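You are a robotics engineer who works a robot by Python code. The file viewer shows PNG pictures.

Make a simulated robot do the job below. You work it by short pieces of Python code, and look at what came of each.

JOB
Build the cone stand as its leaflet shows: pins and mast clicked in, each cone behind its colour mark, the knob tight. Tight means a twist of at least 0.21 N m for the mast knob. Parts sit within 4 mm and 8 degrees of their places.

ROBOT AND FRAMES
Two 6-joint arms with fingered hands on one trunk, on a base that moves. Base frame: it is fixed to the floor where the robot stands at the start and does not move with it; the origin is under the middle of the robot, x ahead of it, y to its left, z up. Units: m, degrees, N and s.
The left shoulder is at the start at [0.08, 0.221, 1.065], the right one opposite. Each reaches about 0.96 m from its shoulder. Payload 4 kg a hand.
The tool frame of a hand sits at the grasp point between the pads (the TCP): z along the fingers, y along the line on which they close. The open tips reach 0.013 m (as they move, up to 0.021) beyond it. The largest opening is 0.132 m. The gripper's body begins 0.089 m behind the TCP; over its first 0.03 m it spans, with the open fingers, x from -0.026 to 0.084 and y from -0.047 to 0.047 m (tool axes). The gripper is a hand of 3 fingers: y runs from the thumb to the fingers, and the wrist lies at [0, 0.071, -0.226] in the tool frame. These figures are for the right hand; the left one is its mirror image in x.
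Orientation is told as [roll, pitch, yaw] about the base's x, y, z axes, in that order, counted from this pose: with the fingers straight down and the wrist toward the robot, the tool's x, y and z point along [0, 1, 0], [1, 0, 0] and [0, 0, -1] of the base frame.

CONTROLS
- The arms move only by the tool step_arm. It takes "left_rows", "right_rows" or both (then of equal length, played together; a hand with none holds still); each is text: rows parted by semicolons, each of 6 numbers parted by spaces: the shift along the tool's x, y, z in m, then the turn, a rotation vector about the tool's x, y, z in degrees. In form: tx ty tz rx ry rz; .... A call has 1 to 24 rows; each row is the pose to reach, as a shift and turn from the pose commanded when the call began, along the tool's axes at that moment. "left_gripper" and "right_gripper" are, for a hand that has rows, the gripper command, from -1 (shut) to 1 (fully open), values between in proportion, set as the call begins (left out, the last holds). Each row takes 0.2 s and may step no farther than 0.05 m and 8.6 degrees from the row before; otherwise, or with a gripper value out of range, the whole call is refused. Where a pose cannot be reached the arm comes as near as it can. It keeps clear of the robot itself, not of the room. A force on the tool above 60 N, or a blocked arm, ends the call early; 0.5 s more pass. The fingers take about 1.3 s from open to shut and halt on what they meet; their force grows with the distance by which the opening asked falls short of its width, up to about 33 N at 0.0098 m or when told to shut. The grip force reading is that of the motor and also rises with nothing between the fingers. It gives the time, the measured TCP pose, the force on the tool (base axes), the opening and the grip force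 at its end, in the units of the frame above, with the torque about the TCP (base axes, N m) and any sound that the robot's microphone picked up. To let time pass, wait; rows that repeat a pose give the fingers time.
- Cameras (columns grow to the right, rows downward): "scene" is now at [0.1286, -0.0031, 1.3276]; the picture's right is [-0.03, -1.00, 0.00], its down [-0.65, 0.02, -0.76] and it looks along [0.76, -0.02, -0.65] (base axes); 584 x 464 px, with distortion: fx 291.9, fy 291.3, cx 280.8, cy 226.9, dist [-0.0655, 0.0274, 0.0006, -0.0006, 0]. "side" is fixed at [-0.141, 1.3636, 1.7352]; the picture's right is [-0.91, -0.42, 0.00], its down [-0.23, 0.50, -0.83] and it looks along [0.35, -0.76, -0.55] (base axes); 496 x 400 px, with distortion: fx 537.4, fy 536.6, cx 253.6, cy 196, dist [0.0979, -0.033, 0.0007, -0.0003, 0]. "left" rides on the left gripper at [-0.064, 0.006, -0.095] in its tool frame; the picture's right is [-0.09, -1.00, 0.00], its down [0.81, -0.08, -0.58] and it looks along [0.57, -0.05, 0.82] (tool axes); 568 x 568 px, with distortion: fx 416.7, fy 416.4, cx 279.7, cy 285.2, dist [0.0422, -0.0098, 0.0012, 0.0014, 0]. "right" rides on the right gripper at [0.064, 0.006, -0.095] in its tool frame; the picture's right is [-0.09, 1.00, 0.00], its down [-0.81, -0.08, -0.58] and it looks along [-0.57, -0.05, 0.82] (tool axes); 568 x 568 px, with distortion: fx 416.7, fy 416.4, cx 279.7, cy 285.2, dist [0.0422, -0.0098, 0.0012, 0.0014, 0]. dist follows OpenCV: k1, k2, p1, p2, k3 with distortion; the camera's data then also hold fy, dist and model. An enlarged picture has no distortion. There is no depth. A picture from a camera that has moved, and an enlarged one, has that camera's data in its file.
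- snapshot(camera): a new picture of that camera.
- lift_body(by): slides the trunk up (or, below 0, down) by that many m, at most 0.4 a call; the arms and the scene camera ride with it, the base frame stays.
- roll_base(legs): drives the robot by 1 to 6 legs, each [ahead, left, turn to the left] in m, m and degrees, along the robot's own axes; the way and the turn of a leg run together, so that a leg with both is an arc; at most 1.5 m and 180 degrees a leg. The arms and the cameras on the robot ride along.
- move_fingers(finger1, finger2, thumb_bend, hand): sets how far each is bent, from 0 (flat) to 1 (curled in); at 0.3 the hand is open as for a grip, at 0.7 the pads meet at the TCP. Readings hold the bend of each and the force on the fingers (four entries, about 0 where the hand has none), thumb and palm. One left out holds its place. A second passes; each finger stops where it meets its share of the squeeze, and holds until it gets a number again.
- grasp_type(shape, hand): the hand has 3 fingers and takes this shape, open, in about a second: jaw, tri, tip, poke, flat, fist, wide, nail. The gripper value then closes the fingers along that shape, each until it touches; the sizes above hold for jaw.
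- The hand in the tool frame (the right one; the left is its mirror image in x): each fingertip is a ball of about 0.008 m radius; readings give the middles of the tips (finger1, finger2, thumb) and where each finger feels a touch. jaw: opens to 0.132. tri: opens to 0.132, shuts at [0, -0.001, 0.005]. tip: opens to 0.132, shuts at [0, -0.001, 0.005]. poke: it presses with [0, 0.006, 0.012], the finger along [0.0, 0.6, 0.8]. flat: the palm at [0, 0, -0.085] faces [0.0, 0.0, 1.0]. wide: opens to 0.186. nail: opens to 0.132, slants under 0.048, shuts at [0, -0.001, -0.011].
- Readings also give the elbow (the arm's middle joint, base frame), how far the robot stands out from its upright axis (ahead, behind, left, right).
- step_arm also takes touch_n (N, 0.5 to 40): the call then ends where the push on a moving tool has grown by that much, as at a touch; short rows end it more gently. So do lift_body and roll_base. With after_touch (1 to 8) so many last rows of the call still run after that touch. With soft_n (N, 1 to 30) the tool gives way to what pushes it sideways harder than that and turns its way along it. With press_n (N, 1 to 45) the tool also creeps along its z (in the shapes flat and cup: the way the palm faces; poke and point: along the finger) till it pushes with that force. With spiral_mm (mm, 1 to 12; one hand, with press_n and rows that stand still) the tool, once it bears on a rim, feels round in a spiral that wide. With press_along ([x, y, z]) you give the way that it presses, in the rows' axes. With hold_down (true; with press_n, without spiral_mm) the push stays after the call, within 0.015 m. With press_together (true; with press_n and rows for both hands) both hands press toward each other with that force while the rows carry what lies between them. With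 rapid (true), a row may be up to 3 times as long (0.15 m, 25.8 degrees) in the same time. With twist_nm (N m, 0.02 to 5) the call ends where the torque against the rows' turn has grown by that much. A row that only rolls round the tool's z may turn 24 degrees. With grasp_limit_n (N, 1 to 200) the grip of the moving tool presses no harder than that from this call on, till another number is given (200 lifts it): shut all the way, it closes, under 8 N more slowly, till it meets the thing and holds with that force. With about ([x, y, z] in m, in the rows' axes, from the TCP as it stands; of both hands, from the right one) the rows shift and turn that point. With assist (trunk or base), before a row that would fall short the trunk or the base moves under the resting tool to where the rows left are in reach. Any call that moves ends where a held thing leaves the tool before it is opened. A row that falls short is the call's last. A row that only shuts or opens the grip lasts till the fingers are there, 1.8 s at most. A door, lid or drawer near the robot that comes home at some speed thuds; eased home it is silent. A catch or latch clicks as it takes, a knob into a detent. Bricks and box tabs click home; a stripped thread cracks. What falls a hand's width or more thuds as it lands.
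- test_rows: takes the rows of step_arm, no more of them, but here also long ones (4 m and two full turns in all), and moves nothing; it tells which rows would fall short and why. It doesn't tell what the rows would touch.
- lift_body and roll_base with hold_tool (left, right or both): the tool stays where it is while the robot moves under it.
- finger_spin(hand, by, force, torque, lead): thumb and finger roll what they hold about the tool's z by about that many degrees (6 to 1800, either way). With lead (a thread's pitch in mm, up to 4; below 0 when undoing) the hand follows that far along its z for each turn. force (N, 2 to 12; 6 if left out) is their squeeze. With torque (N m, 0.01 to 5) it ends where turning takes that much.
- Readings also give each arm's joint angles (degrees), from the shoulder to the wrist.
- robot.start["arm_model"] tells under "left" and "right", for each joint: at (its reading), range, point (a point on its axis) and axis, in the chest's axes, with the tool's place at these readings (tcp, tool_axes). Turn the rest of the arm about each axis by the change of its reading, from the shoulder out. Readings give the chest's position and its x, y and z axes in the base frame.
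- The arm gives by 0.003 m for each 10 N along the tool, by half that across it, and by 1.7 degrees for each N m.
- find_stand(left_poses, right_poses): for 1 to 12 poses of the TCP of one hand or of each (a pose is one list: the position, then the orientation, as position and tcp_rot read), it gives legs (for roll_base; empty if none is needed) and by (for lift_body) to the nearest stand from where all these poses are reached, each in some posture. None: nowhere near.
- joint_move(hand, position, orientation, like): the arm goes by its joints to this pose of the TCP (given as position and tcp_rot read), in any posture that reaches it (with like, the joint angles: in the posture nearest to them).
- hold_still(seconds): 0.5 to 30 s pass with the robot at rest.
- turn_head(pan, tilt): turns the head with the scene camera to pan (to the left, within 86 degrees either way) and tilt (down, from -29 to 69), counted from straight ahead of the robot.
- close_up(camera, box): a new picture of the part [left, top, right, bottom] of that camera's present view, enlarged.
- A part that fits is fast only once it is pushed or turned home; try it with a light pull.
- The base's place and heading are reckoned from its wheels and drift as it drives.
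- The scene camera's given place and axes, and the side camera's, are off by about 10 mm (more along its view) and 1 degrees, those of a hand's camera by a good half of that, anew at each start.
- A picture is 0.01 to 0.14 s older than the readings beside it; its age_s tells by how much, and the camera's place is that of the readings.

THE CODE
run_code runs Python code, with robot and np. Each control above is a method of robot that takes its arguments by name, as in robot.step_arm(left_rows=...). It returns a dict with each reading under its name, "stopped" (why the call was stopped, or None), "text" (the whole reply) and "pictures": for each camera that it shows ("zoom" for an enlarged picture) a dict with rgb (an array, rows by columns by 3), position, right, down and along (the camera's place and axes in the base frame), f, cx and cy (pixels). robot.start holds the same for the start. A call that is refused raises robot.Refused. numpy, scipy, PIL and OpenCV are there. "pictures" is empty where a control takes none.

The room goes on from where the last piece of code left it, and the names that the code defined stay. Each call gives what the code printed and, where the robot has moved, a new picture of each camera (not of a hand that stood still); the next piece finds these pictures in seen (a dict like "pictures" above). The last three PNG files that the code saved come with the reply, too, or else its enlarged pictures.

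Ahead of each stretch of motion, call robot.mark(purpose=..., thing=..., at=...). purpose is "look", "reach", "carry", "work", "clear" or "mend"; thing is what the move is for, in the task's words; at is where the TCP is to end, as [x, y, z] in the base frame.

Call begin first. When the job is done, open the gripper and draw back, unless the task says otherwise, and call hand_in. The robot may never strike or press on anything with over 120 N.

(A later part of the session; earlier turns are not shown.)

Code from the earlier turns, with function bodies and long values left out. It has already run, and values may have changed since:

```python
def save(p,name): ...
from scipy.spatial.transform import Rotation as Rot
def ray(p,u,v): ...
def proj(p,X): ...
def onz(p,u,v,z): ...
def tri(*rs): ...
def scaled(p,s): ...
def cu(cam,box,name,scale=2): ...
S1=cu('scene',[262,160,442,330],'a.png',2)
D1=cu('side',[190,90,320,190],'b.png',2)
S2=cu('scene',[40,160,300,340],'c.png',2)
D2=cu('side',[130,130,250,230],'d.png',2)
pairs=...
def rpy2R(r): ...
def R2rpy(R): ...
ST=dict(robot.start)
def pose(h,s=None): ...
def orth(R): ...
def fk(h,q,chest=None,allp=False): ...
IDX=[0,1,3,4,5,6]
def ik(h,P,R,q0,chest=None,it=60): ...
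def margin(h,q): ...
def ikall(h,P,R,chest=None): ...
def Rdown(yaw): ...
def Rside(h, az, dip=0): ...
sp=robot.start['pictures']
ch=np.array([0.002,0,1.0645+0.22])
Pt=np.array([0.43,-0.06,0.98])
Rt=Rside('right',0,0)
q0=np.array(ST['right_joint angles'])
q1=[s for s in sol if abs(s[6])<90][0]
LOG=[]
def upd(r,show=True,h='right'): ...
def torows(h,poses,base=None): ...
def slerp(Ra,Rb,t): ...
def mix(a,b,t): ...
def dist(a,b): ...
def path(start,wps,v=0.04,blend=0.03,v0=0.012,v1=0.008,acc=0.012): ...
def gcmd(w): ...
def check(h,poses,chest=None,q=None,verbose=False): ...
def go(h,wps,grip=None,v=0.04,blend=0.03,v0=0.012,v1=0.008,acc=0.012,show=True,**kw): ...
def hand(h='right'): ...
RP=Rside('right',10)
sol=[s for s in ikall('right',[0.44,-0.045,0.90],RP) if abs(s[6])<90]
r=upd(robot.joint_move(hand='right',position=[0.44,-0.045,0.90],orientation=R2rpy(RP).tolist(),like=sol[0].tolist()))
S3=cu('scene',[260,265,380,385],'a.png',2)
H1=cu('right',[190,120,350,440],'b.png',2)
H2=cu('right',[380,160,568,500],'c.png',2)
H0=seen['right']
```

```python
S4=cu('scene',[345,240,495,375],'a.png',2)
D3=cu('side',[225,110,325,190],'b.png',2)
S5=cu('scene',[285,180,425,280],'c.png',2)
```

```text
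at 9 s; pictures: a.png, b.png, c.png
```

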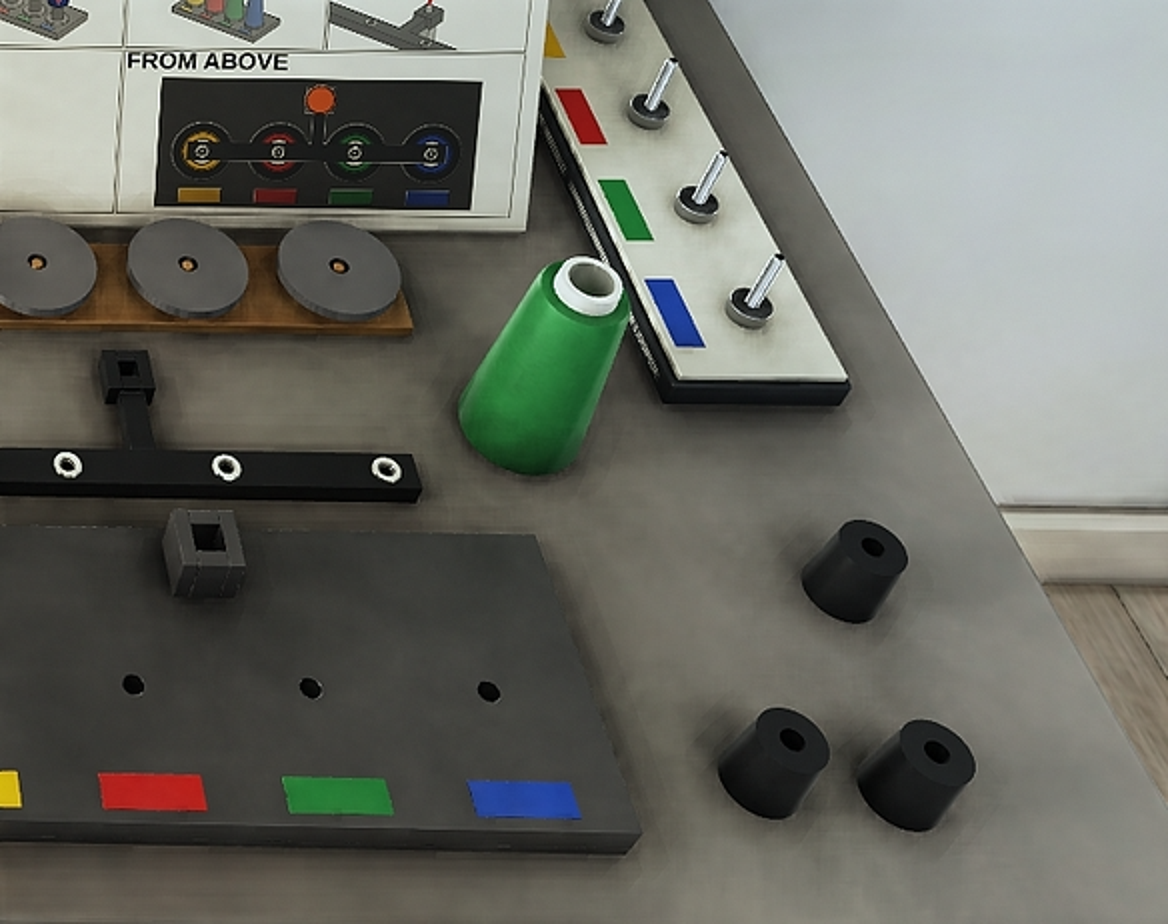

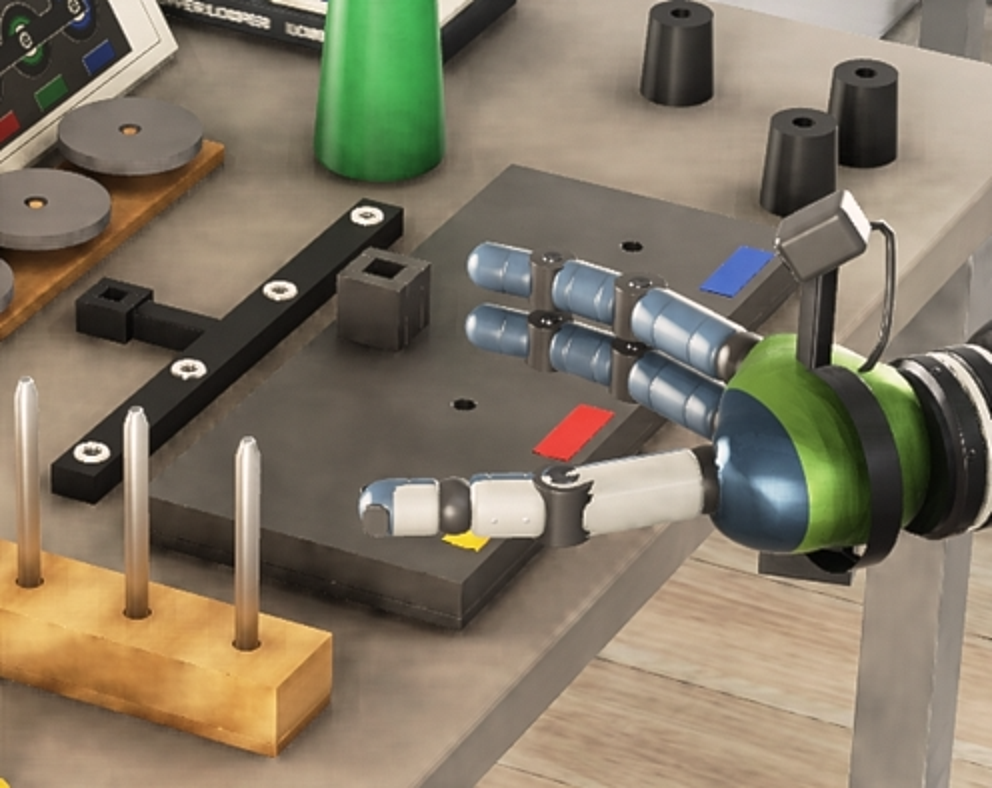

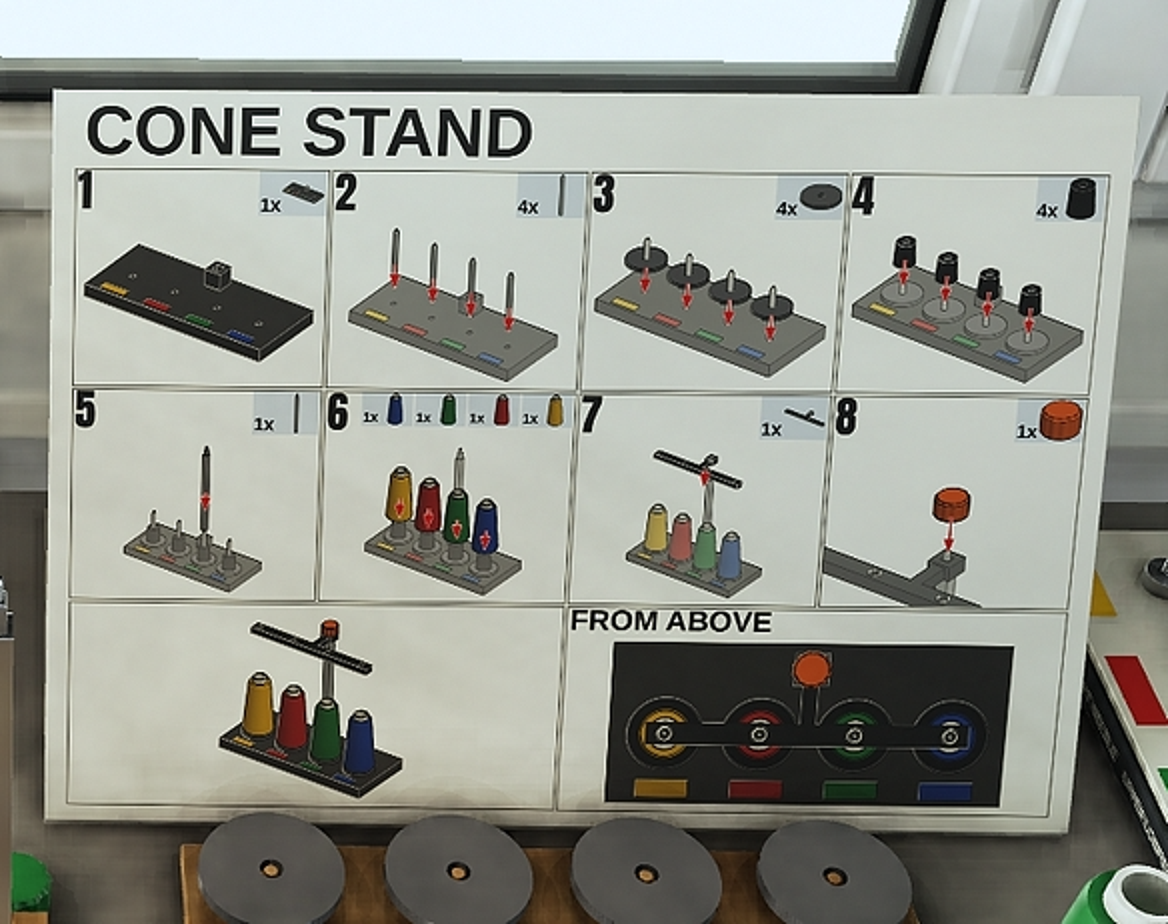

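```python
from scipy.optimize import least_squares
OBS=[];KN=[];TAN=[]
def ob(cam,p,d,s=1.5):
    for k,uv in d.items(): OBS.append((cam,p,k,uv,s))
def tips(h='right',s=None):
    s=s or ST; P,R=pose(h,s); return [P+R@np.array(t) for t in s[h+'_fingertips']]
for k,(a,b) in pairs.items():
    if k in('pin1bot',): continue
    ob('scene',S1,{k:a},2); ob('side',D1,{k:b},2)
ob('side',D1,{'h4':(753,355),'d4':(365,265),'e4':(548,331),'adA':(792,174),'adB':(935,221),'adC':(886,259),'green':(562,85),'ad_l':(223,720),'baseFRtop':(890,349),'baseBRtop':(661,292)},2)
for k,(a,b) in {'ad_l':((912,565),(724,415)),'ycone':((581,592),(726,459)),'bcone':((361,560),(526,591))}.items():
    ob('scene',S2,{k:a},2); ob('side',D2,{k:b},2)
ob('scene',S1,{'leafBL':(252,349),'baseBLtop':(389,591)},2); ob('side',D2,{'leafBL':(452,233),'leaf2BR':(285,354)},3); ob('scene',S2,{'leaf2BR':(947,342)},2)
ob('scene',S3,{'h2':(841,591),'h3':(1043,594),'pin1top':(302,499),'pin2top':(304,387),'pin3top':(306,284),'pin4top':(308,188),'d1':(562,108),'d2':(732,110),'d3':(903,113),'d4':(1075,115),
  'e1':(587,338),'e2':(767,341),'e3':(947,344),'e4':(1129,347),'sock':(926,423),'barhole':(835,233),'ad_l':(45,449),'baseFLtop':(532,741),'baseBLtop':(514,408),'rackFLtop':(246,673),'rackFRtop':(359,676),'leafBL':(356,64),'leaf2BR':(85,55),'r1':(303,614)})
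ob('scene',S4,{'h2':(133,685),'h3':(310,688),'h4':(488,691),'adA':(872,546),'adB':(936,752),'adC':(791,739),'green':(589,279),'baseFRtop':(641,832),'baseBRtop':(536,535),'e4':(386,469),'d4':(339,265)})
ob('side',D3,{'h2':(463,404),'h4':(631,246),'adA':(680,13),'adB':(866,73),'adC':(803,122),'pin1top':(248,438),'pin2top':(135,409),'pin3top':(26,379),'e1':(91,452),'e2':(188,369),'e3':(279,290),'e4':(367,215),'sock':(384,268),'baseFLtop':(463,585),'rackFLtop':(276,687),'rackFRtop':(332,633),'r1':(247,645),'r2':(138,613),'r3':(30,582)},2)
ob('right',H1,{'pin1top':(432,371),'pin2top':(525,236),'pin3top':(594,137),'pin4top':(646,61),'r1':(515,832),'r2':(581,662),'r3':(633,529),'r4':(674,425),'ad_l':(117,549),'rackFLtop':(341,927),'rackFRtop':(612,960),'leafBL':(835,254),'leaf2BR':(447,251)},2)
ob('right',H2,{'h1':(901,691),'e1':(753,348),'d1':(710,103),'baseFLtop':(612,979),'baseBLtop':(607,405),'baseFLbot':(606,1059)},2)
T=tips()
KN+=[('scene',S3,T[2],(167,683),4),('scene',S3,T[0],(637,568),4),('side',D3,T[0],(490,266),3),('side',D3,T[1],(489,328),3),('side',D3,T[2],(386,506),3)]
TAN+=[('right',H2,T[0],uv) for uv in [(938,165),(955,115),(1000,80),(950,210)]]+[('right',H2,T[1],uv) for uv in [(884,405),(900,355),(940,325),(893,445)]]
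TAN+=[('right',H0,T[2],uv) for uv in [(58,285),(47,266),(25,259)]]
CAM={c:np.zeros(6) for c in('scene','side','right','left')}
PRI={'scene':(.008,1.0),'side':(.008,1.0),'right':(.004,.5),'left':(.004,.5)}
def fix(cam,p,c=None):
    c=CAM[cam] if c is None else c
    B=np.c_[p['right'],p['down'],p['along']]; B=orth(B)
    B2=B@Rot.from_rotvec(np.radians(c[3:])).as_matrix()
    q=dict(p); q['position']=np.array(p['position'])+B@c[:3]; q['right'],q['down'],q['along']=B2.T; return q
def camray(p,uv):
    o,d=ray(p,*uv); B=orth(np.c_[p['right'],p['down'],p['along']]); return o,B,B.T@d
SAMEZ=[['h1','h2','h3','h4','baseFLtop','baseBLtop','baseFRtop','baseBRtop'],['pin1top','pin2top','pin3top','pin4top'],['r1','r2','r3','r4','rackFLtop','rackFRtop'],['e1','e2','e3','e4'],['d1','d2','d3','d4'],['adA','adB','adC','ad_l'],['green','ycone','bcone']]
PT={}; PPRI={}
def BA(verbose=True):
    names=sorted({o[2] for o in OBS}); ni={n:i for i,n in enumerate(names)}; cams=list(CAM); ci={c:i for i,c in enumerate(cams)}
    for n in names:
        if n not in PT:
            rs=[ray(fix(o[0],o[1]),*o[3]) for o in OBS if o[2]==n]
            PT[n]=tri(*rs)[0] if len(rs)>1 else rs[0][0]+rs[0][1]*(0.8-rs[0][0][2])/rs[0][1][2]
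    def pack(L):
        cr=[camray(o[1],o[3]) for o in L]
        return np.array([ci[o[0]] for o in L]),np.array([c[0] for c in cr]),np.array([c[1] for c in cr]),np.array([c[2] for c in cr]),np.array([o[1]['f'] for o in L])
    A,K_,T_=pack(OBS),pack(KN),pack(TAN); pi=np.array([ni[o[2]] for o in OBS]); sg=np.array([o[4] for o in OBS])
    def local(C,L,X):
        c,o,B,d,f=L; Rm=Rot.from_rotvec(np.radians(C[:,3:])).as_matrix()[c]
        x=np.einsum('nji,nj->ni',B,X-o)-C[c,:3]; return np.einsum('nji,nj->ni',Rm,x)
    def rp(C,L,X):
        x=local(C,L,X); d=L[3]; return (x[:,:2]/x[:,2:]-d[:,:2]/d[:,2:])*L[4][:,None],x[:,2]
    def res(v,full=False):
        C=v[:24].reshape(4,6); rb=v[24]; X=v[25:].reshape(-1,3)
        e,z=rp(C,A,X[pi]); s=np.sqrt(sg**2+(0.0003*A[4]/z)**2); r1=(e/s[:,None]).ravel()
        e2,_=rp(C,K_,np.array([k[2] for k in KN])); r2=(e2/np.array([k[4] for k in KN])[:,None]).ravel()
        x=local(C,T_,np.array([k[2] for k in TAN])); r3=(np.linalg.norm(np.cross(x,T_[3]),axis=1)-rb)/0.0007
        r4=np.concatenate([np.r_[C[ci[c],:3]/PRI[c][0],C[ci[c],3:]/PRI[c][1]] for c in cams])
        r5=[(X[ni[n],2]-np.mean([X[ni[m],2] for m in g if m in ni]))/0.0003 for g in SAMEZ for n in g if n in ni]
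        r6=[(X[ni[n],i]-val)/s_ for (n,i),(val,s_) in PPRI.items()]
        if full: return e,e2,r3
        return np.r_[r1,r2,r3,r4,r5,r6,(rb-0.008)/0.0005]
    v0=np.r_[np.concatenate([CAM[c] for c in cams]),0.008,np.concatenate([PT[n] for n in names])]
    s=least_squares(res,v0,loss='soft_l1',f_scale=2,x_scale='jac'); v=s.x
    for c in cams: CAM[c]=v[ci[c]*6:ci[c]*6+6]
    for n in names: PT[n]=v[25+3*ni[n]:28+3*ni[n]]
    e,e2,r3=res(v,True); cov=np.linalg.pinv(s.jac.T@s.jac); sd=np.sqrt(np.diag(cov))
    print('rms px',np.sqrt((e**2).mean()),'ball',v[24]); 
    for c in cams: print(c,CAM[c],sd[ci[c]*6:ci[c]*6+6])
    print('outliers',[(o[0],o[2],np.round(x,1).tolist()) for o,x in zip(OBS,e) if np.abs(x).max()>3*o[4]])
    if verbose:
        print('known',np.round(e2,1).tolist(),'tan mm',np.round(r3*0.7,1))
        for n in names: print(n,PT[n],np.round(sd[25+3*ni[n]:28+3*ni[n]]*1000,1))
BA()
```

```text
rms px 0.6090449001848816 ball 0.008349487183155972
scene [-0.002  -0.0046 -0.009  -0.7057 -0.2529  0.4048] [0.0016 0.0011 0.0021 0.1258 0.1639 0.136 ]
side [ 0.0022  0.0034  0.0032  0.1567  0.3494 -0.4143] [0.0055 0.003  0.0056 0.0988 0.1743 0.1692]
right [ 0.0012  0.0014 -0.0056  0.1215 -0.003  -0.1154] [0.0007 0.0006 0.0007 0.1613 0.2202 0.15  ]
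left [ 0.  0. -0. -0.  0. -0.] [0.004 0.004 0.004 0.5   0.5   0.5  ]
outliers []
known [[-1.2, 3.9], [3.4, -0.6], [0.6, -3.6], [-1.8, -0.4], [-2.4, 1.5]] tan mm [ 0.5  0.4 -0.2  0.3 -0.4 -0.1 -0.1 -0.4  0.2  0.2  0.2]
adA [ 0.5452 -0.5325  0.8144] [1.9 1.9 0.9]
adB [ 0.457  -0.5116  0.8144] [1.8 1.6 0.9]
adC [ 0.4642 -0.4578  0.8144] [1.6 1.5 0.9]
ad_l [0.562  0.0802 0.8144] [1.  0.7 0.8]
barhole [ 0.6616 -0.243   0.794 ] [1.7 1.4 1.6]
baseBLtop [ 0.5807 -0.0991  0.8009] [1.2 0.7 0.8]
baseBRtop [ 0.5637 -0.3992  0.8009] [1.6 1.5 0.9]
baseFLbot [ 0.4528 -0.092   0.7832] [1.  0.6 1.4]
baseFLtop [ 0.4529 -0.091   0.8009] [0.7 0.5 0.8]
baseFRtop [ 0.4366 -0.3907  0.8009] [1.4 1.3 0.9]
bcone [0.5112 0.3196 0.8913] [1.6 1.4 0.9]
d1 [ 0.7247 -0.1361  0.8023] [1.6 1.2 1.1]
d2 [ 0.7208 -0.2101  0.8023] [1.6 1.3 1.1]
d3 [ 0.7164 -0.2841  0.8023] [1.7 1.5 1.1]
d4 [ 0.7122 -0.3583  0.8023] [1.8 1.6 1.1]
e1 [ 0.6165 -0.1329  0.792 ] [1.2 0.9 0.9]
e2 [ 0.6123 -0.2049  0.792 ] [1.2 1.1 0.9]
e3 [ 0.6082 -0.2768  0.792 ] [1.4 1.2 0.9]
e4 [ 0.6041 -0.3488  0.792 ] [1.5 1.3 0.9]
green [ 0.6312 -0.4216  0.8913] [1.8 1.7 0.9]
h1 [ 0.5067 -0.1368  0.8009] [1.  0.7 0.8]
h2 [ 0.5028 -0.2086  0.8009] [1.  0.8 0.8]
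h3 [ 0.4988 -0.2808  0.8009] [1.1 1.  0.8]
h4 [ 0.4948 -0.3528  0.8009] [1.4 1.3 0.8]
leaf2BR [0.7784 0.0752 0.7844] [1.9 1.3 1.4]
leafBL [ 0.7691 -0.0486  0.7841] [2.  1.2 1.4]
masttop [ 0.6746 -0.0236  1.018 ] [1.5 1.2 1.3]
pin1top [ 0.4986 -0.0137  0.8855] [0.7 0.5 0.6]
pin2top [ 0.5407 -0.016   0.8854] [0.8 0.5 0.6]
pin3top [ 0.5826 -0.0185  0.8854] [0.9 0.6 0.6]
pin4top [ 0.6247 -0.021   0.8854] [1.1 0.7 0.6]
r1 [ 0.4984 -0.0137  0.8072] [0.8 0.5 0.7]
r2 [ 0.5403 -0.0161  0.8072] [1.  0.6 0.7]
r3 [ 0.5826 -0.0185  0.8072] [1.1 0.7 0.7]
r4 [ 0.6242 -0.021   0.8072] [1.8 0.9 0.8]
rackFLbot [0.4774 0.0077 0.7811] [1.1 1.  1.4]
rackFLtop [0.4777 0.0072 0.8072] [0.7 0.5 0.7]
rackFRtop [ 0.4754 -0.0326  0.8072] [0.7 0.5 0.7]
sock [ 0.5523 -0.247   0.8277] [1.2 1.1 1.1]
ycone [0.4882 0.2139 0.8913] [1.3 1.2 0.9]
at 9 s; pictures: none, as the robot has not moved
```

```python
ZP=0.859
g=np.array([0.4985,-0.0137,ZP])
robot.mark(purpose='reach',thing='first pin',at=g.tolist())
r=go('right',[(g-RP[:,2]*0.035,RP),(g,RP)],grip=0.034,v=0.02,v0=0.008,v1=0.005,acc=0.005); hand()
def around(cam,X,half,name,scale=2,p=None):
    p=p or robot.snapshot(camera=cam)['pictures'][cam]
    u,v=proj(fix(cam,p),X)[0]; Hh,Ww=p['rgb'].shape[:2]; hv=half*Hh/Ww
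    u=np.clip(u,half,Ww-half); v=np.clip(v,hv,Hh-hv)
    return cu(cam,[int(round(u-half)),int(round(v-hv)),int(round(u+half)),int(round(v+hv))],name,scale)
A=around('scene',g-RP[:,2]*0.03,48,'a.png',1.5); B=around('right',g,130,'b.png',1.5); C=around('side',g,41,'c.png',1.5)
```

```text
t 11.1 stop: None | P [0.4983, -0.0135, 0.8588] [89.9, -0.3, -80.1] F [0.2, -0.5, -0.1] T [0.0, -0.03, -0.01] open 0.0332 gf 0.0
    {"right joints allow a turn about the tool's z of": [40.0, -280.0]}
{'bend': [0.6, 0.6, 0.6], 'finger forces': [0.1, 0.0, 0.1, 0.0, 0.0, 0.0], 'fingertips': [[0.0126, 0.0255, 0.0045], [-0.0127, 0.0249, 0.0048], [-0.0001, -0.0257, 0.0045]], 'joint angles': [-25.4, -22.4, 0.0, 108.1, 98.9, -24.9, -10.0], "joints allow a turn about the tool's z of": [40.0, -280.0]} chest [0.0011, -0.0009, 1.2833]
at 11 s; pictures: scene, right, side, a.png, b.png, c.png
```

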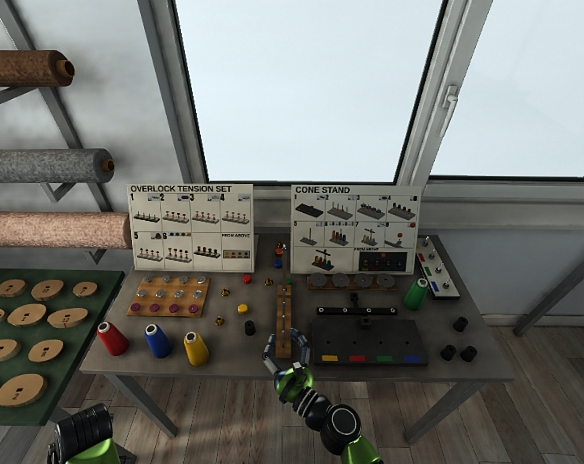

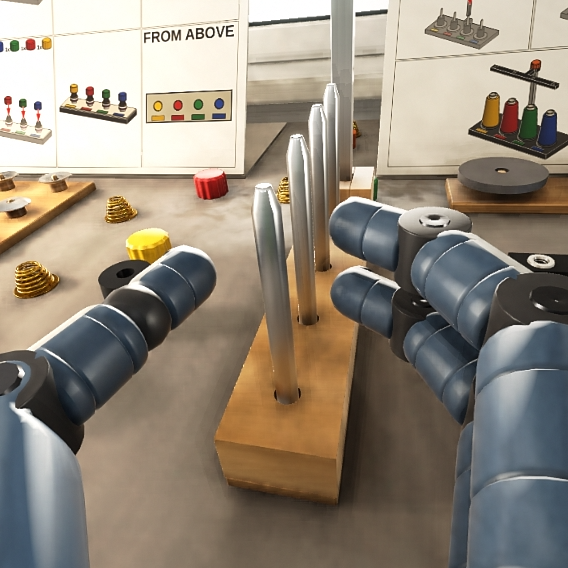

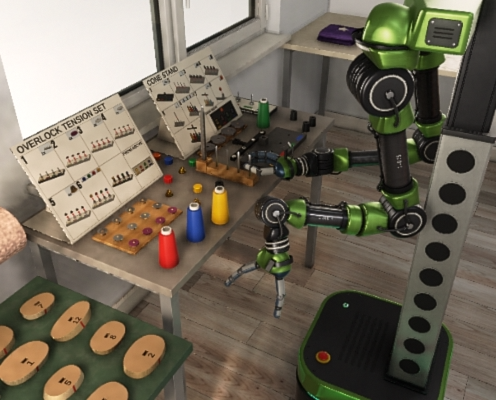

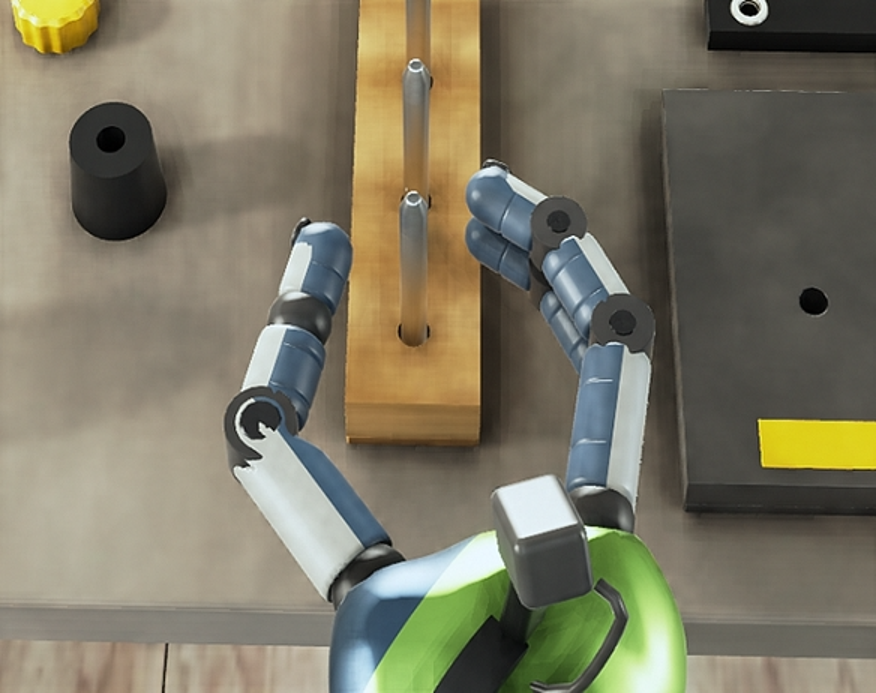

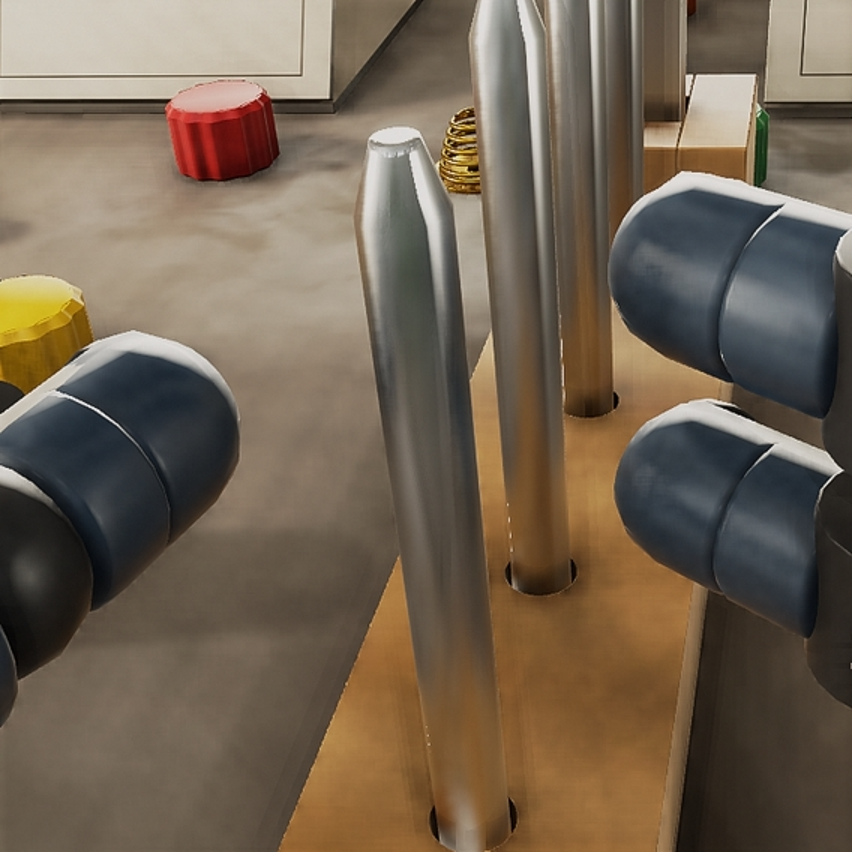

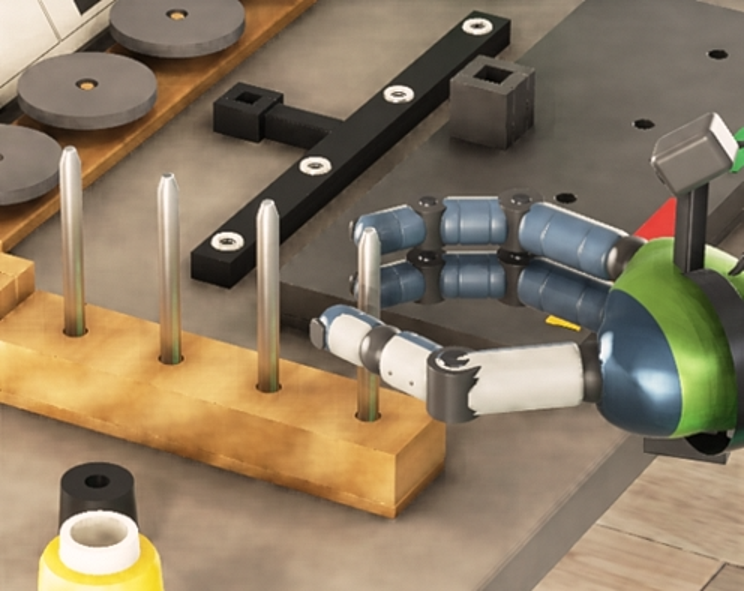

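```python
H3=seen['right']
T=tips()
ob('right',B,{'pin1top':(395,137),'r1':(474,822),'r2':(541,575),'leaf2BR':(331,99)},2)
ob('right',H3,{'pin2top':(296,136),'pin3top':(317,105),'pin4top':(332,85),'rackFLtop':(216,436),'rackFRtop':(336,458),'d1':(502,171),'e1':(543,261),'ad_l':(124,273),'leafBL':(382,167)},1)
ob('scene',A,{'h1':(814,301),'pin1top':(414,198),'pin2top':(416,66),'r1':(414,333),'ad_l':(111,139)})
TAN+=[('right',B,T[0],uv) for uv in [(609,268),(621,222),(650,190),(620,312)]]+[('right',B,T[1],uv) for uv in [(614,484),(628,441),(660,412),(628,528)]]+[('right',B,T[2],uv) for uv in [(240,425),(226,380),(190,348),(228,474)]]
KN+=[('scene',A,T[2],(326,247),3),('scene',A,T[0],(491,191),3),('scene',A,T[1],(489,239),3)]
BA(False)
for n in ['pin1top','r1','pin2top','pin3top','pin4top','h1','h2','h3','h4']: print(n,PT[n])
P,R=pose('right'); print('pin in tool',R.T@(PT['pin1top']-P))
```

```text
rms px 0.9017045250619842 ball 0.008340832196483478
scene [-0.0031 -0.0051 -0.0089 -0.739  -0.1248  0.5381] [0.0012 0.0011 0.0019 0.1107 0.1158 0.1049]
side [-0.0029  0.0038  0.0062  0.1873  0.5176 -0.285 ] [0.0045 0.0028 0.0053 0.0901 0.1443 0.1275]
right [ 0.0008  0.0013 -0.0058  0.1686  0.097  -0.027 ] [0.0004 0.0004 0.0006 0.1013 0.1162 0.132 ]
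left [ 0.  0.  0.  0. -0. -0.] [0.004 0.004 0.004 0.5   0.5   0.5  ]
outliers [('right', 'leafBL', [-5.3, 7.2])]
pin1top [ 0.4983 -0.0138  0.8859]
r1 [ 0.498  -0.0139  0.8077]
pin2top [ 0.5402 -0.0162  0.8859]
pin3top [ 0.5822 -0.0188  0.8859]
pin4top [ 0.6243 -0.0215  0.8858]
h1 [ 0.5062 -0.1368  0.8014]
h2 [ 0.5019 -0.2084  0.8015]
h3 [ 0.4976 -0.2805  0.8015]
h4 [ 0.4934 -0.3524  0.8015]
pin in tool [ 0.0271  0.0004 -0.0001]
at 11 s; pictures: none, as the robot has not moved
```

```python
def rows_still(n): return '; '.join(['0 0 0 0 0 0']*n)
def grip(h,w,n=1,**kw):
    return upd(robot.step_arm(**{h+'_rows':rows_still(n),h+'_gripper':gcmd(w)},**kw),True,h)
r=upd(robot.step_arm(right_rows='0 0.0002 -0.0025 0 0 0; 0 0.0004 -0.0045 0 0 0',right_gripper=gcmd(0.018)))
r=grip('right',0,2); hand()
P,R=pose('right')
A=around('scene',P-R[:,2]*0.01,48,'a.png',1.5); B=around('right',P,130,'b.png',1.5)
```

```text
t 12.1 stop: None | P [0.4931, -0.0141, 0.8606] [89.9, -0.2, -80.1] F [-0.4, 0.1, 0.1] T [-0.02, -0.01, 0.01] open 0.0184 gf 0.0
    {"right joints allow a turn about the tool's z of": [40.0, -280.0]}
t 14.0 stop: None | P [0.4932, -0.0151, 0.86] [89.9, -0.2, -80.1] F [-2.3, 0.1, 0.3] T [-0.01, -0.01, 0.02] open 0.0034 gf 4.9
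    {'left_mean force': [0.08, 0.07, 0.13], 'right_mean force': [-1.17, 0.18, 0.19], 'right_touch': [None, [-0.0106, 0.002, 0.0075], [-0.0023, -0.0015, 0.0068]], "right joints allow a turn about the tool's z of": [40.0, -280.0]}
{'bend': [0.72, 0.71, 0.76], 'finger forces': [0.0, 2.1, 0.0, 0.1, 4.7, 0.0], 'fingertips': [[0.0123, 0.005, 0.0035], [-0.0119, 0.0065, 0.0033], [-0.0006, -0.0039, 0.0014]], 'touch': [None, [-0.0106, 0.002, 0.0075], [-0.0023, -0.0015, 0.0068]], 'joint angles': [-25.7, -23.3, 0.0, 108.9, 99.3, -24.6, -10.4], "joints allow a turn about the tool's z of": [40.0, -280.0]} chest [0.0006, -0.0008, 1.2833]
at 14 s; pictures: scene, right, side, a.png, b.png
```

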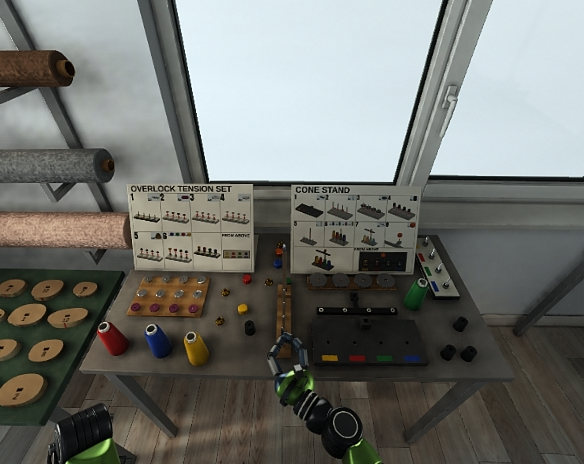

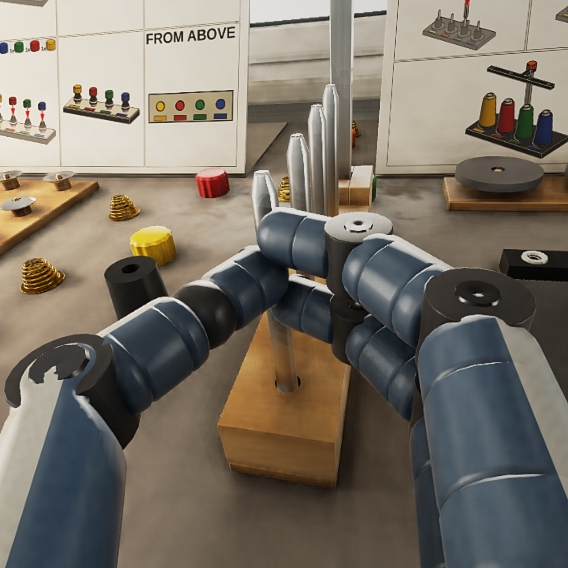

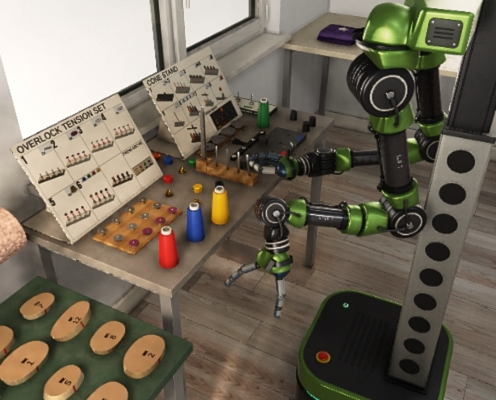

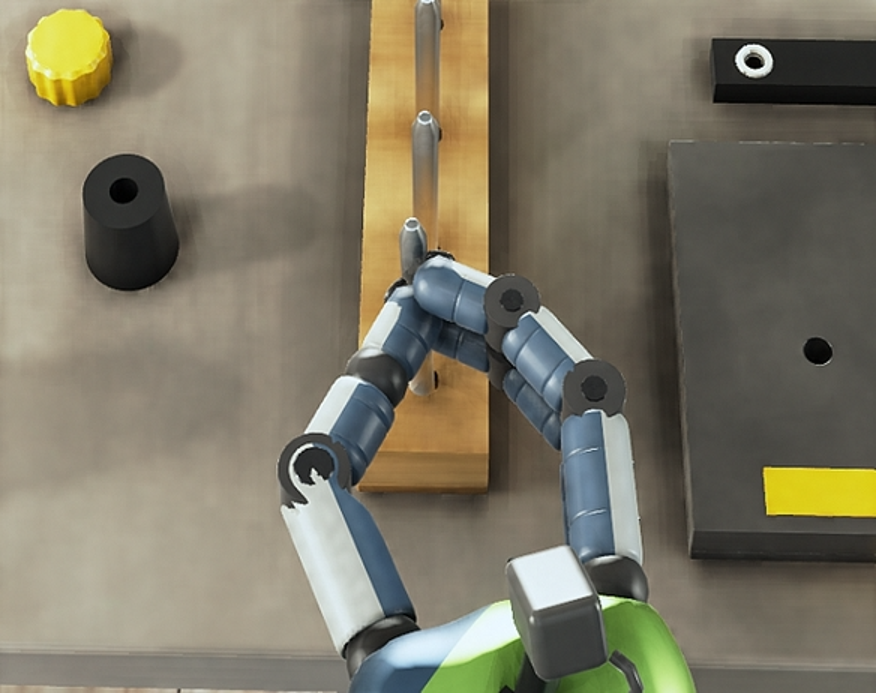

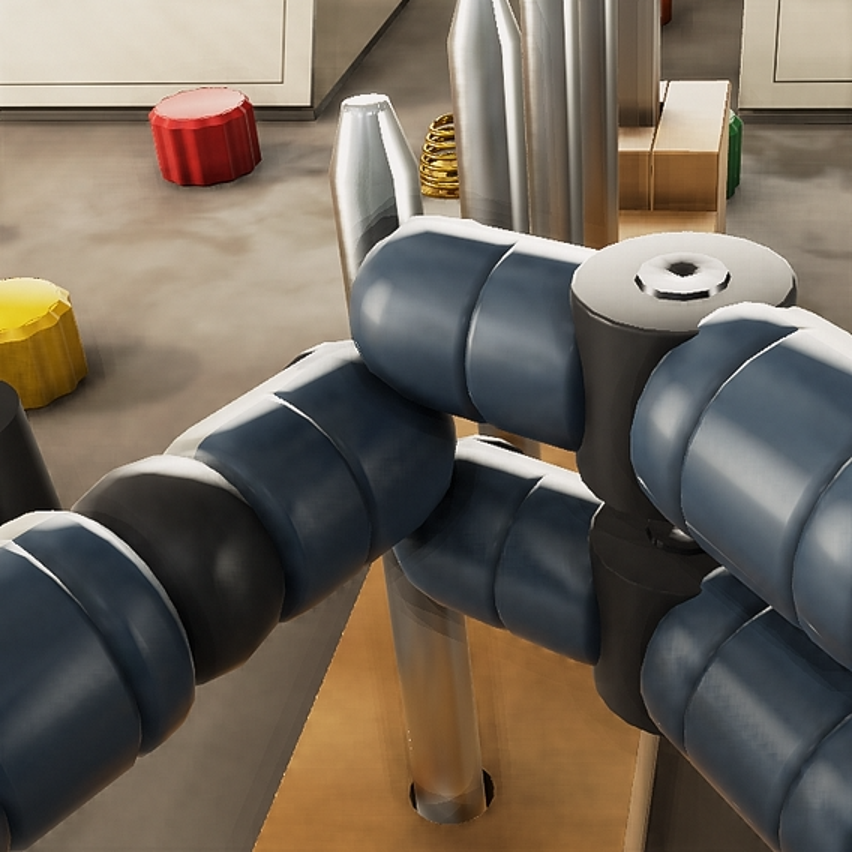

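```python
X,e=tri(ray(fix('scene',A),412,225),ray(fix('right',B),365,101)); print(X,e,'tool',R.T@(X-P))
Xr=onz(fix('right',B),452,793,0.8077); print('hole',Xr,'tool',R.T@(Xr-P))
print(LOG[-1])
print(r['text'][-900:])
C=around('side',P,41,'c.png',1.5)
```

```text
[ 0.5055 -0.0106  0.8857] [0.7, 0.7] tool [ 0.0257 -0.0022  0.0128]
hole [ 0.4968 -0.0129  0.8077] tool [-0.0523 -0.0017  0.004 ]
{'stopped': None, 'text': "clock: 14.0\nleft_position: [0.281, 0.4283, 0.7404]\nleft_tcp_rot: [21.3, -19.5, -3.8]\nleft_force: [0.2, -0.3, -0.7]\nleft_mean force: [0.08, 0.07, 0.13]\nleft_wrist_torque: [0.0, -0.02, -0.02]\nleft_opening: 0.1319\nleft_grasp_force: 0.1\nleft_shape: jaw\nleft_bend: [0.3, 0.3, 0.3]\nleft_finger forces: [0.0, 0.0, 0.0, 0.1, 0.0, 0.1]\nleft_fingertips: [[-0.0122, 0.0738, 0.0054], [0.0126, 0.0733, 0.0052], [-0.0002, -0.0754, 0.0042]]\nleft_joint angles: [33.1, -23.1, 0.0, 125.6, -27.9, -108.5, -33.5]\nleft_elbow: [-0.0144, 0.1636, 0.9246]\nright_position: [0.4932, -0.0151, 0.86]\nright_tcp_rot: [89.9, -0.2, -80.1]\nright_force: [-2.3, 0.1, 0.3]\nright_mean force: [-1.17, 0.18, 0.19]\nright_wrist_torque: [-0.01, -0.01, 0.02]\nright_opening: 0.0034\nright_grasp_force: 4.9\nright_shape: jaw\nright_bend: [0.72, 0.71, 0.76]\nright_finger forces: [0.0, 2.1, 0.0, 0.1, 4.7, 0.0]\nright_fingertips: [[0.0123, 0.005, 0.0035], [-0.0119, 0.0065, 0.0033], [-0.0006, -0.0039, 0.0014]]\nright_touch: [-, [-0.0106, 0.002, 0.0075], [-0.0023, -0.0015, 0.0068]]\nright_joint angles: [-25.7, -23.3, 0.0, 108.9, 99.3, -24.6, -10.4]\nright_elbow: [-0.0234, -0.2713, 0.9257]\nright joints allow a turn about the tool's z of: [40.0, -280.0]\ntrunk travel left (down, up): [-0.537, 0.303]\nrobot x, y, heading: [-0.0002, 0.0008, 0.1]\nstands out: [0.507, 0.29, 0.447, 0.338]\nchest position: [0.0006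, -0.0008, 1.2833]\nchest axes: [[1.0, 0.0, -0.0002], [0.0, 1.0, -0.0002], [0.0002, 0.0002, 1.0]]\nhead pan, tilt: [-1.8, 40.3]", 'clock': 14.0, 'left_position': [0.281, 0.4283, 0.7404], 'left_tcp_rot': [21.3, -19.5, -3.8], 'left_force': [0.2, -0.3, -0.7], 'left_mean force': [0.08, 0.07, 0.13], 'left_wrist_torque': [0.0, -0.02, -0.02], 'left_opening': 0.1319, 'left_grasp_force': 0.1, 'left_shape': 'jaw', 'left_bend': [0.3, 0.3, 0.3], 'left_finger forces': [0.0, 0.0, 0.0, 0.1, 0.0, 0.1], 'left_fingertips': [[-0.0122, 0.0738, 0.0054], [0.0126, 0.0733, 0.0052], [-0.0002, -0.0754, 0.0042]], 'left_joint angles': [33.1, -23.1, 0.0, 125.6, -27.9, -108.5, -33.5], 'left_elbow': [-0.0144, 0.1636, 0.9246], 'right_position': [0.4932, -0.0151, 0.86], 'right_tcp_rot': [89.9, -0.2, -80.1], 'right_force': [-2.3, 0.1, 0.3], 'right_mean force': [-1.17, 0.18, 0.19], 'right_wrist_torque': [-0.01, -0.01, 0.02], 'right_opening': 0.0034, 'right_grasp_force': 4.9, 'right_shape': 'jaw', 'right_bend': [0.72, 0.71, 0.76], 'right_finger forces': [0.0, 2.1, 0.0, 0.1, 4.7, 0.0], 'right_fingertips': [[0.0123, 0.005, 0.0035], [-0.0119, 0.0065, 0.0033], [-0.0006, -0.0039, 0.0014]], 'right_touch': [None, [-0.0106, 0.002, 0.0075], [-0.0023, -0.0015, 0.0068]], 'right_joint angles': [-25.7, -23.3, 0.0, 108.9, 99.3, -24.6, -10.4], 'right_elbow': [-0.0234, -0.2713, 0.9257], "right joints allow a turn about the tool's z of": [40.0, -280.0], 'trunk travel left (down, up)': [-0.537, 0.303], 'robot x, y, heading': [-0.0002, 0.0008, 0.1], 'stands out': [0.507, 0.29, 0.447, 0.338], 'chest position': [0.0006, -0.0008, 1.2833], 'chest axes': [[1.0, 0.0, -0.0002], [0.0, 1.0, -0.0002], [0.0002, 0.0002, 1.0]], 'head pan, tilt': [-1.8, 40.3]}
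p_rot: [89.9, -0.2, -80.1]
right_force: [-2.3, 0.1, 0.3]
right_mean force: [-1.17, 0.18, 0.19]
right_wrist_torque: [-0.01, -0.01, 0.02]
right_opening: 0.0034
right_grasp_force: 4.9
right_shape: jaw
right_bend: [0.72, 0.71, 0.76]
right_finger forces: [0.0, 2.1, 0.0, 0.1, 4.7, 0.0]
right_fingertips: [[0.0123, 0.005, 0.0035], [-0.0119, 0.0065, 0.0033], [-0.0006, -0.0039, 0.0014]]
right_touch: [-, [-0.0106, 0.002, 0.0075], [-0.0023, -0.0015, 0.0068]]
right_joint angles: [-25.7, -23.3, 0.0, 108.9, 99.3, -24.6, -10.4]
right_elbow: [-0.0234, -0.2713, 0.9257]
right joints allow a turn about the tool's z of: [40.0, -280.0]
trunk travel left (down, up): [-0.537, 0.303]
robot x, y, heading: [-0.0002, 0.0008, 0.1]
stands out: [0.507, 0.29, 0.447, 0.338]
chest position: [0.0006, -0.0008, 1.2833]
chest axes: [[1.0, 0.0, -0.0002], [0.0, 1.0, -0.0002], [0.0002, 0.0002, 1.0]]
head pan, tilt: [-1.8, 40.3]
at 14 s; pictures: c.png
```

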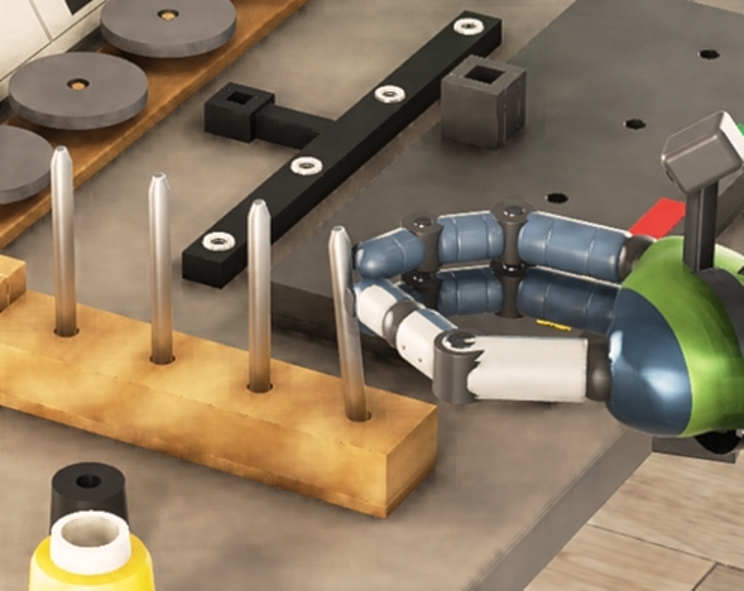

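```python
robot.mark(purpose='mend',thing='first pin',at=[0.498,-0.0138,0.86])
r=grip('right',0.026,2); hand()
P,R=pose('right')
A=around('scene',P-R[:,2]*0.01,48,'a.png',1.5); B=around('right',P,130,'b.png',1.5);C=around('side',P,41,'c.png',1.5)
```

```text
t 15.1 stop: None | P [0.4936, -0.0157, 0.8605] [89.9, -0.3, -80.1] F [0.3, 0.9, 0.6] T [0.0, 0.04, -0.01] open 0.0268 gf 0.0
    {'left_mean force': [-0.12, 0.3, 0.12], 'right_mean force': [-0.59, -0.03, 0.0], "right joints allow a turn about the tool's z of": [40.0, -280.0]}
{'bend': [0.62, 0.62, 0.62], 'finger forces': [0.0, 0.0, 0.0, 0.0, 0.0, 0.1], 'fingertips': [[0.0121, 0.0207, 0.0055], [-0.0121, 0.02, 0.0052], [-0.0001, -0.0212, 0.0041]], 'joint angles': [-25.6, -23.2, 0.0, 108.8, 99.1, -24.6, -10.2], "joints allow a turn about the tool's z of": [40.0, -280.0]} chest [0.0011, -0.0009, 1.2833]
at 15 s; pictures: scene, right, side, a.png, b.png, c.png
```

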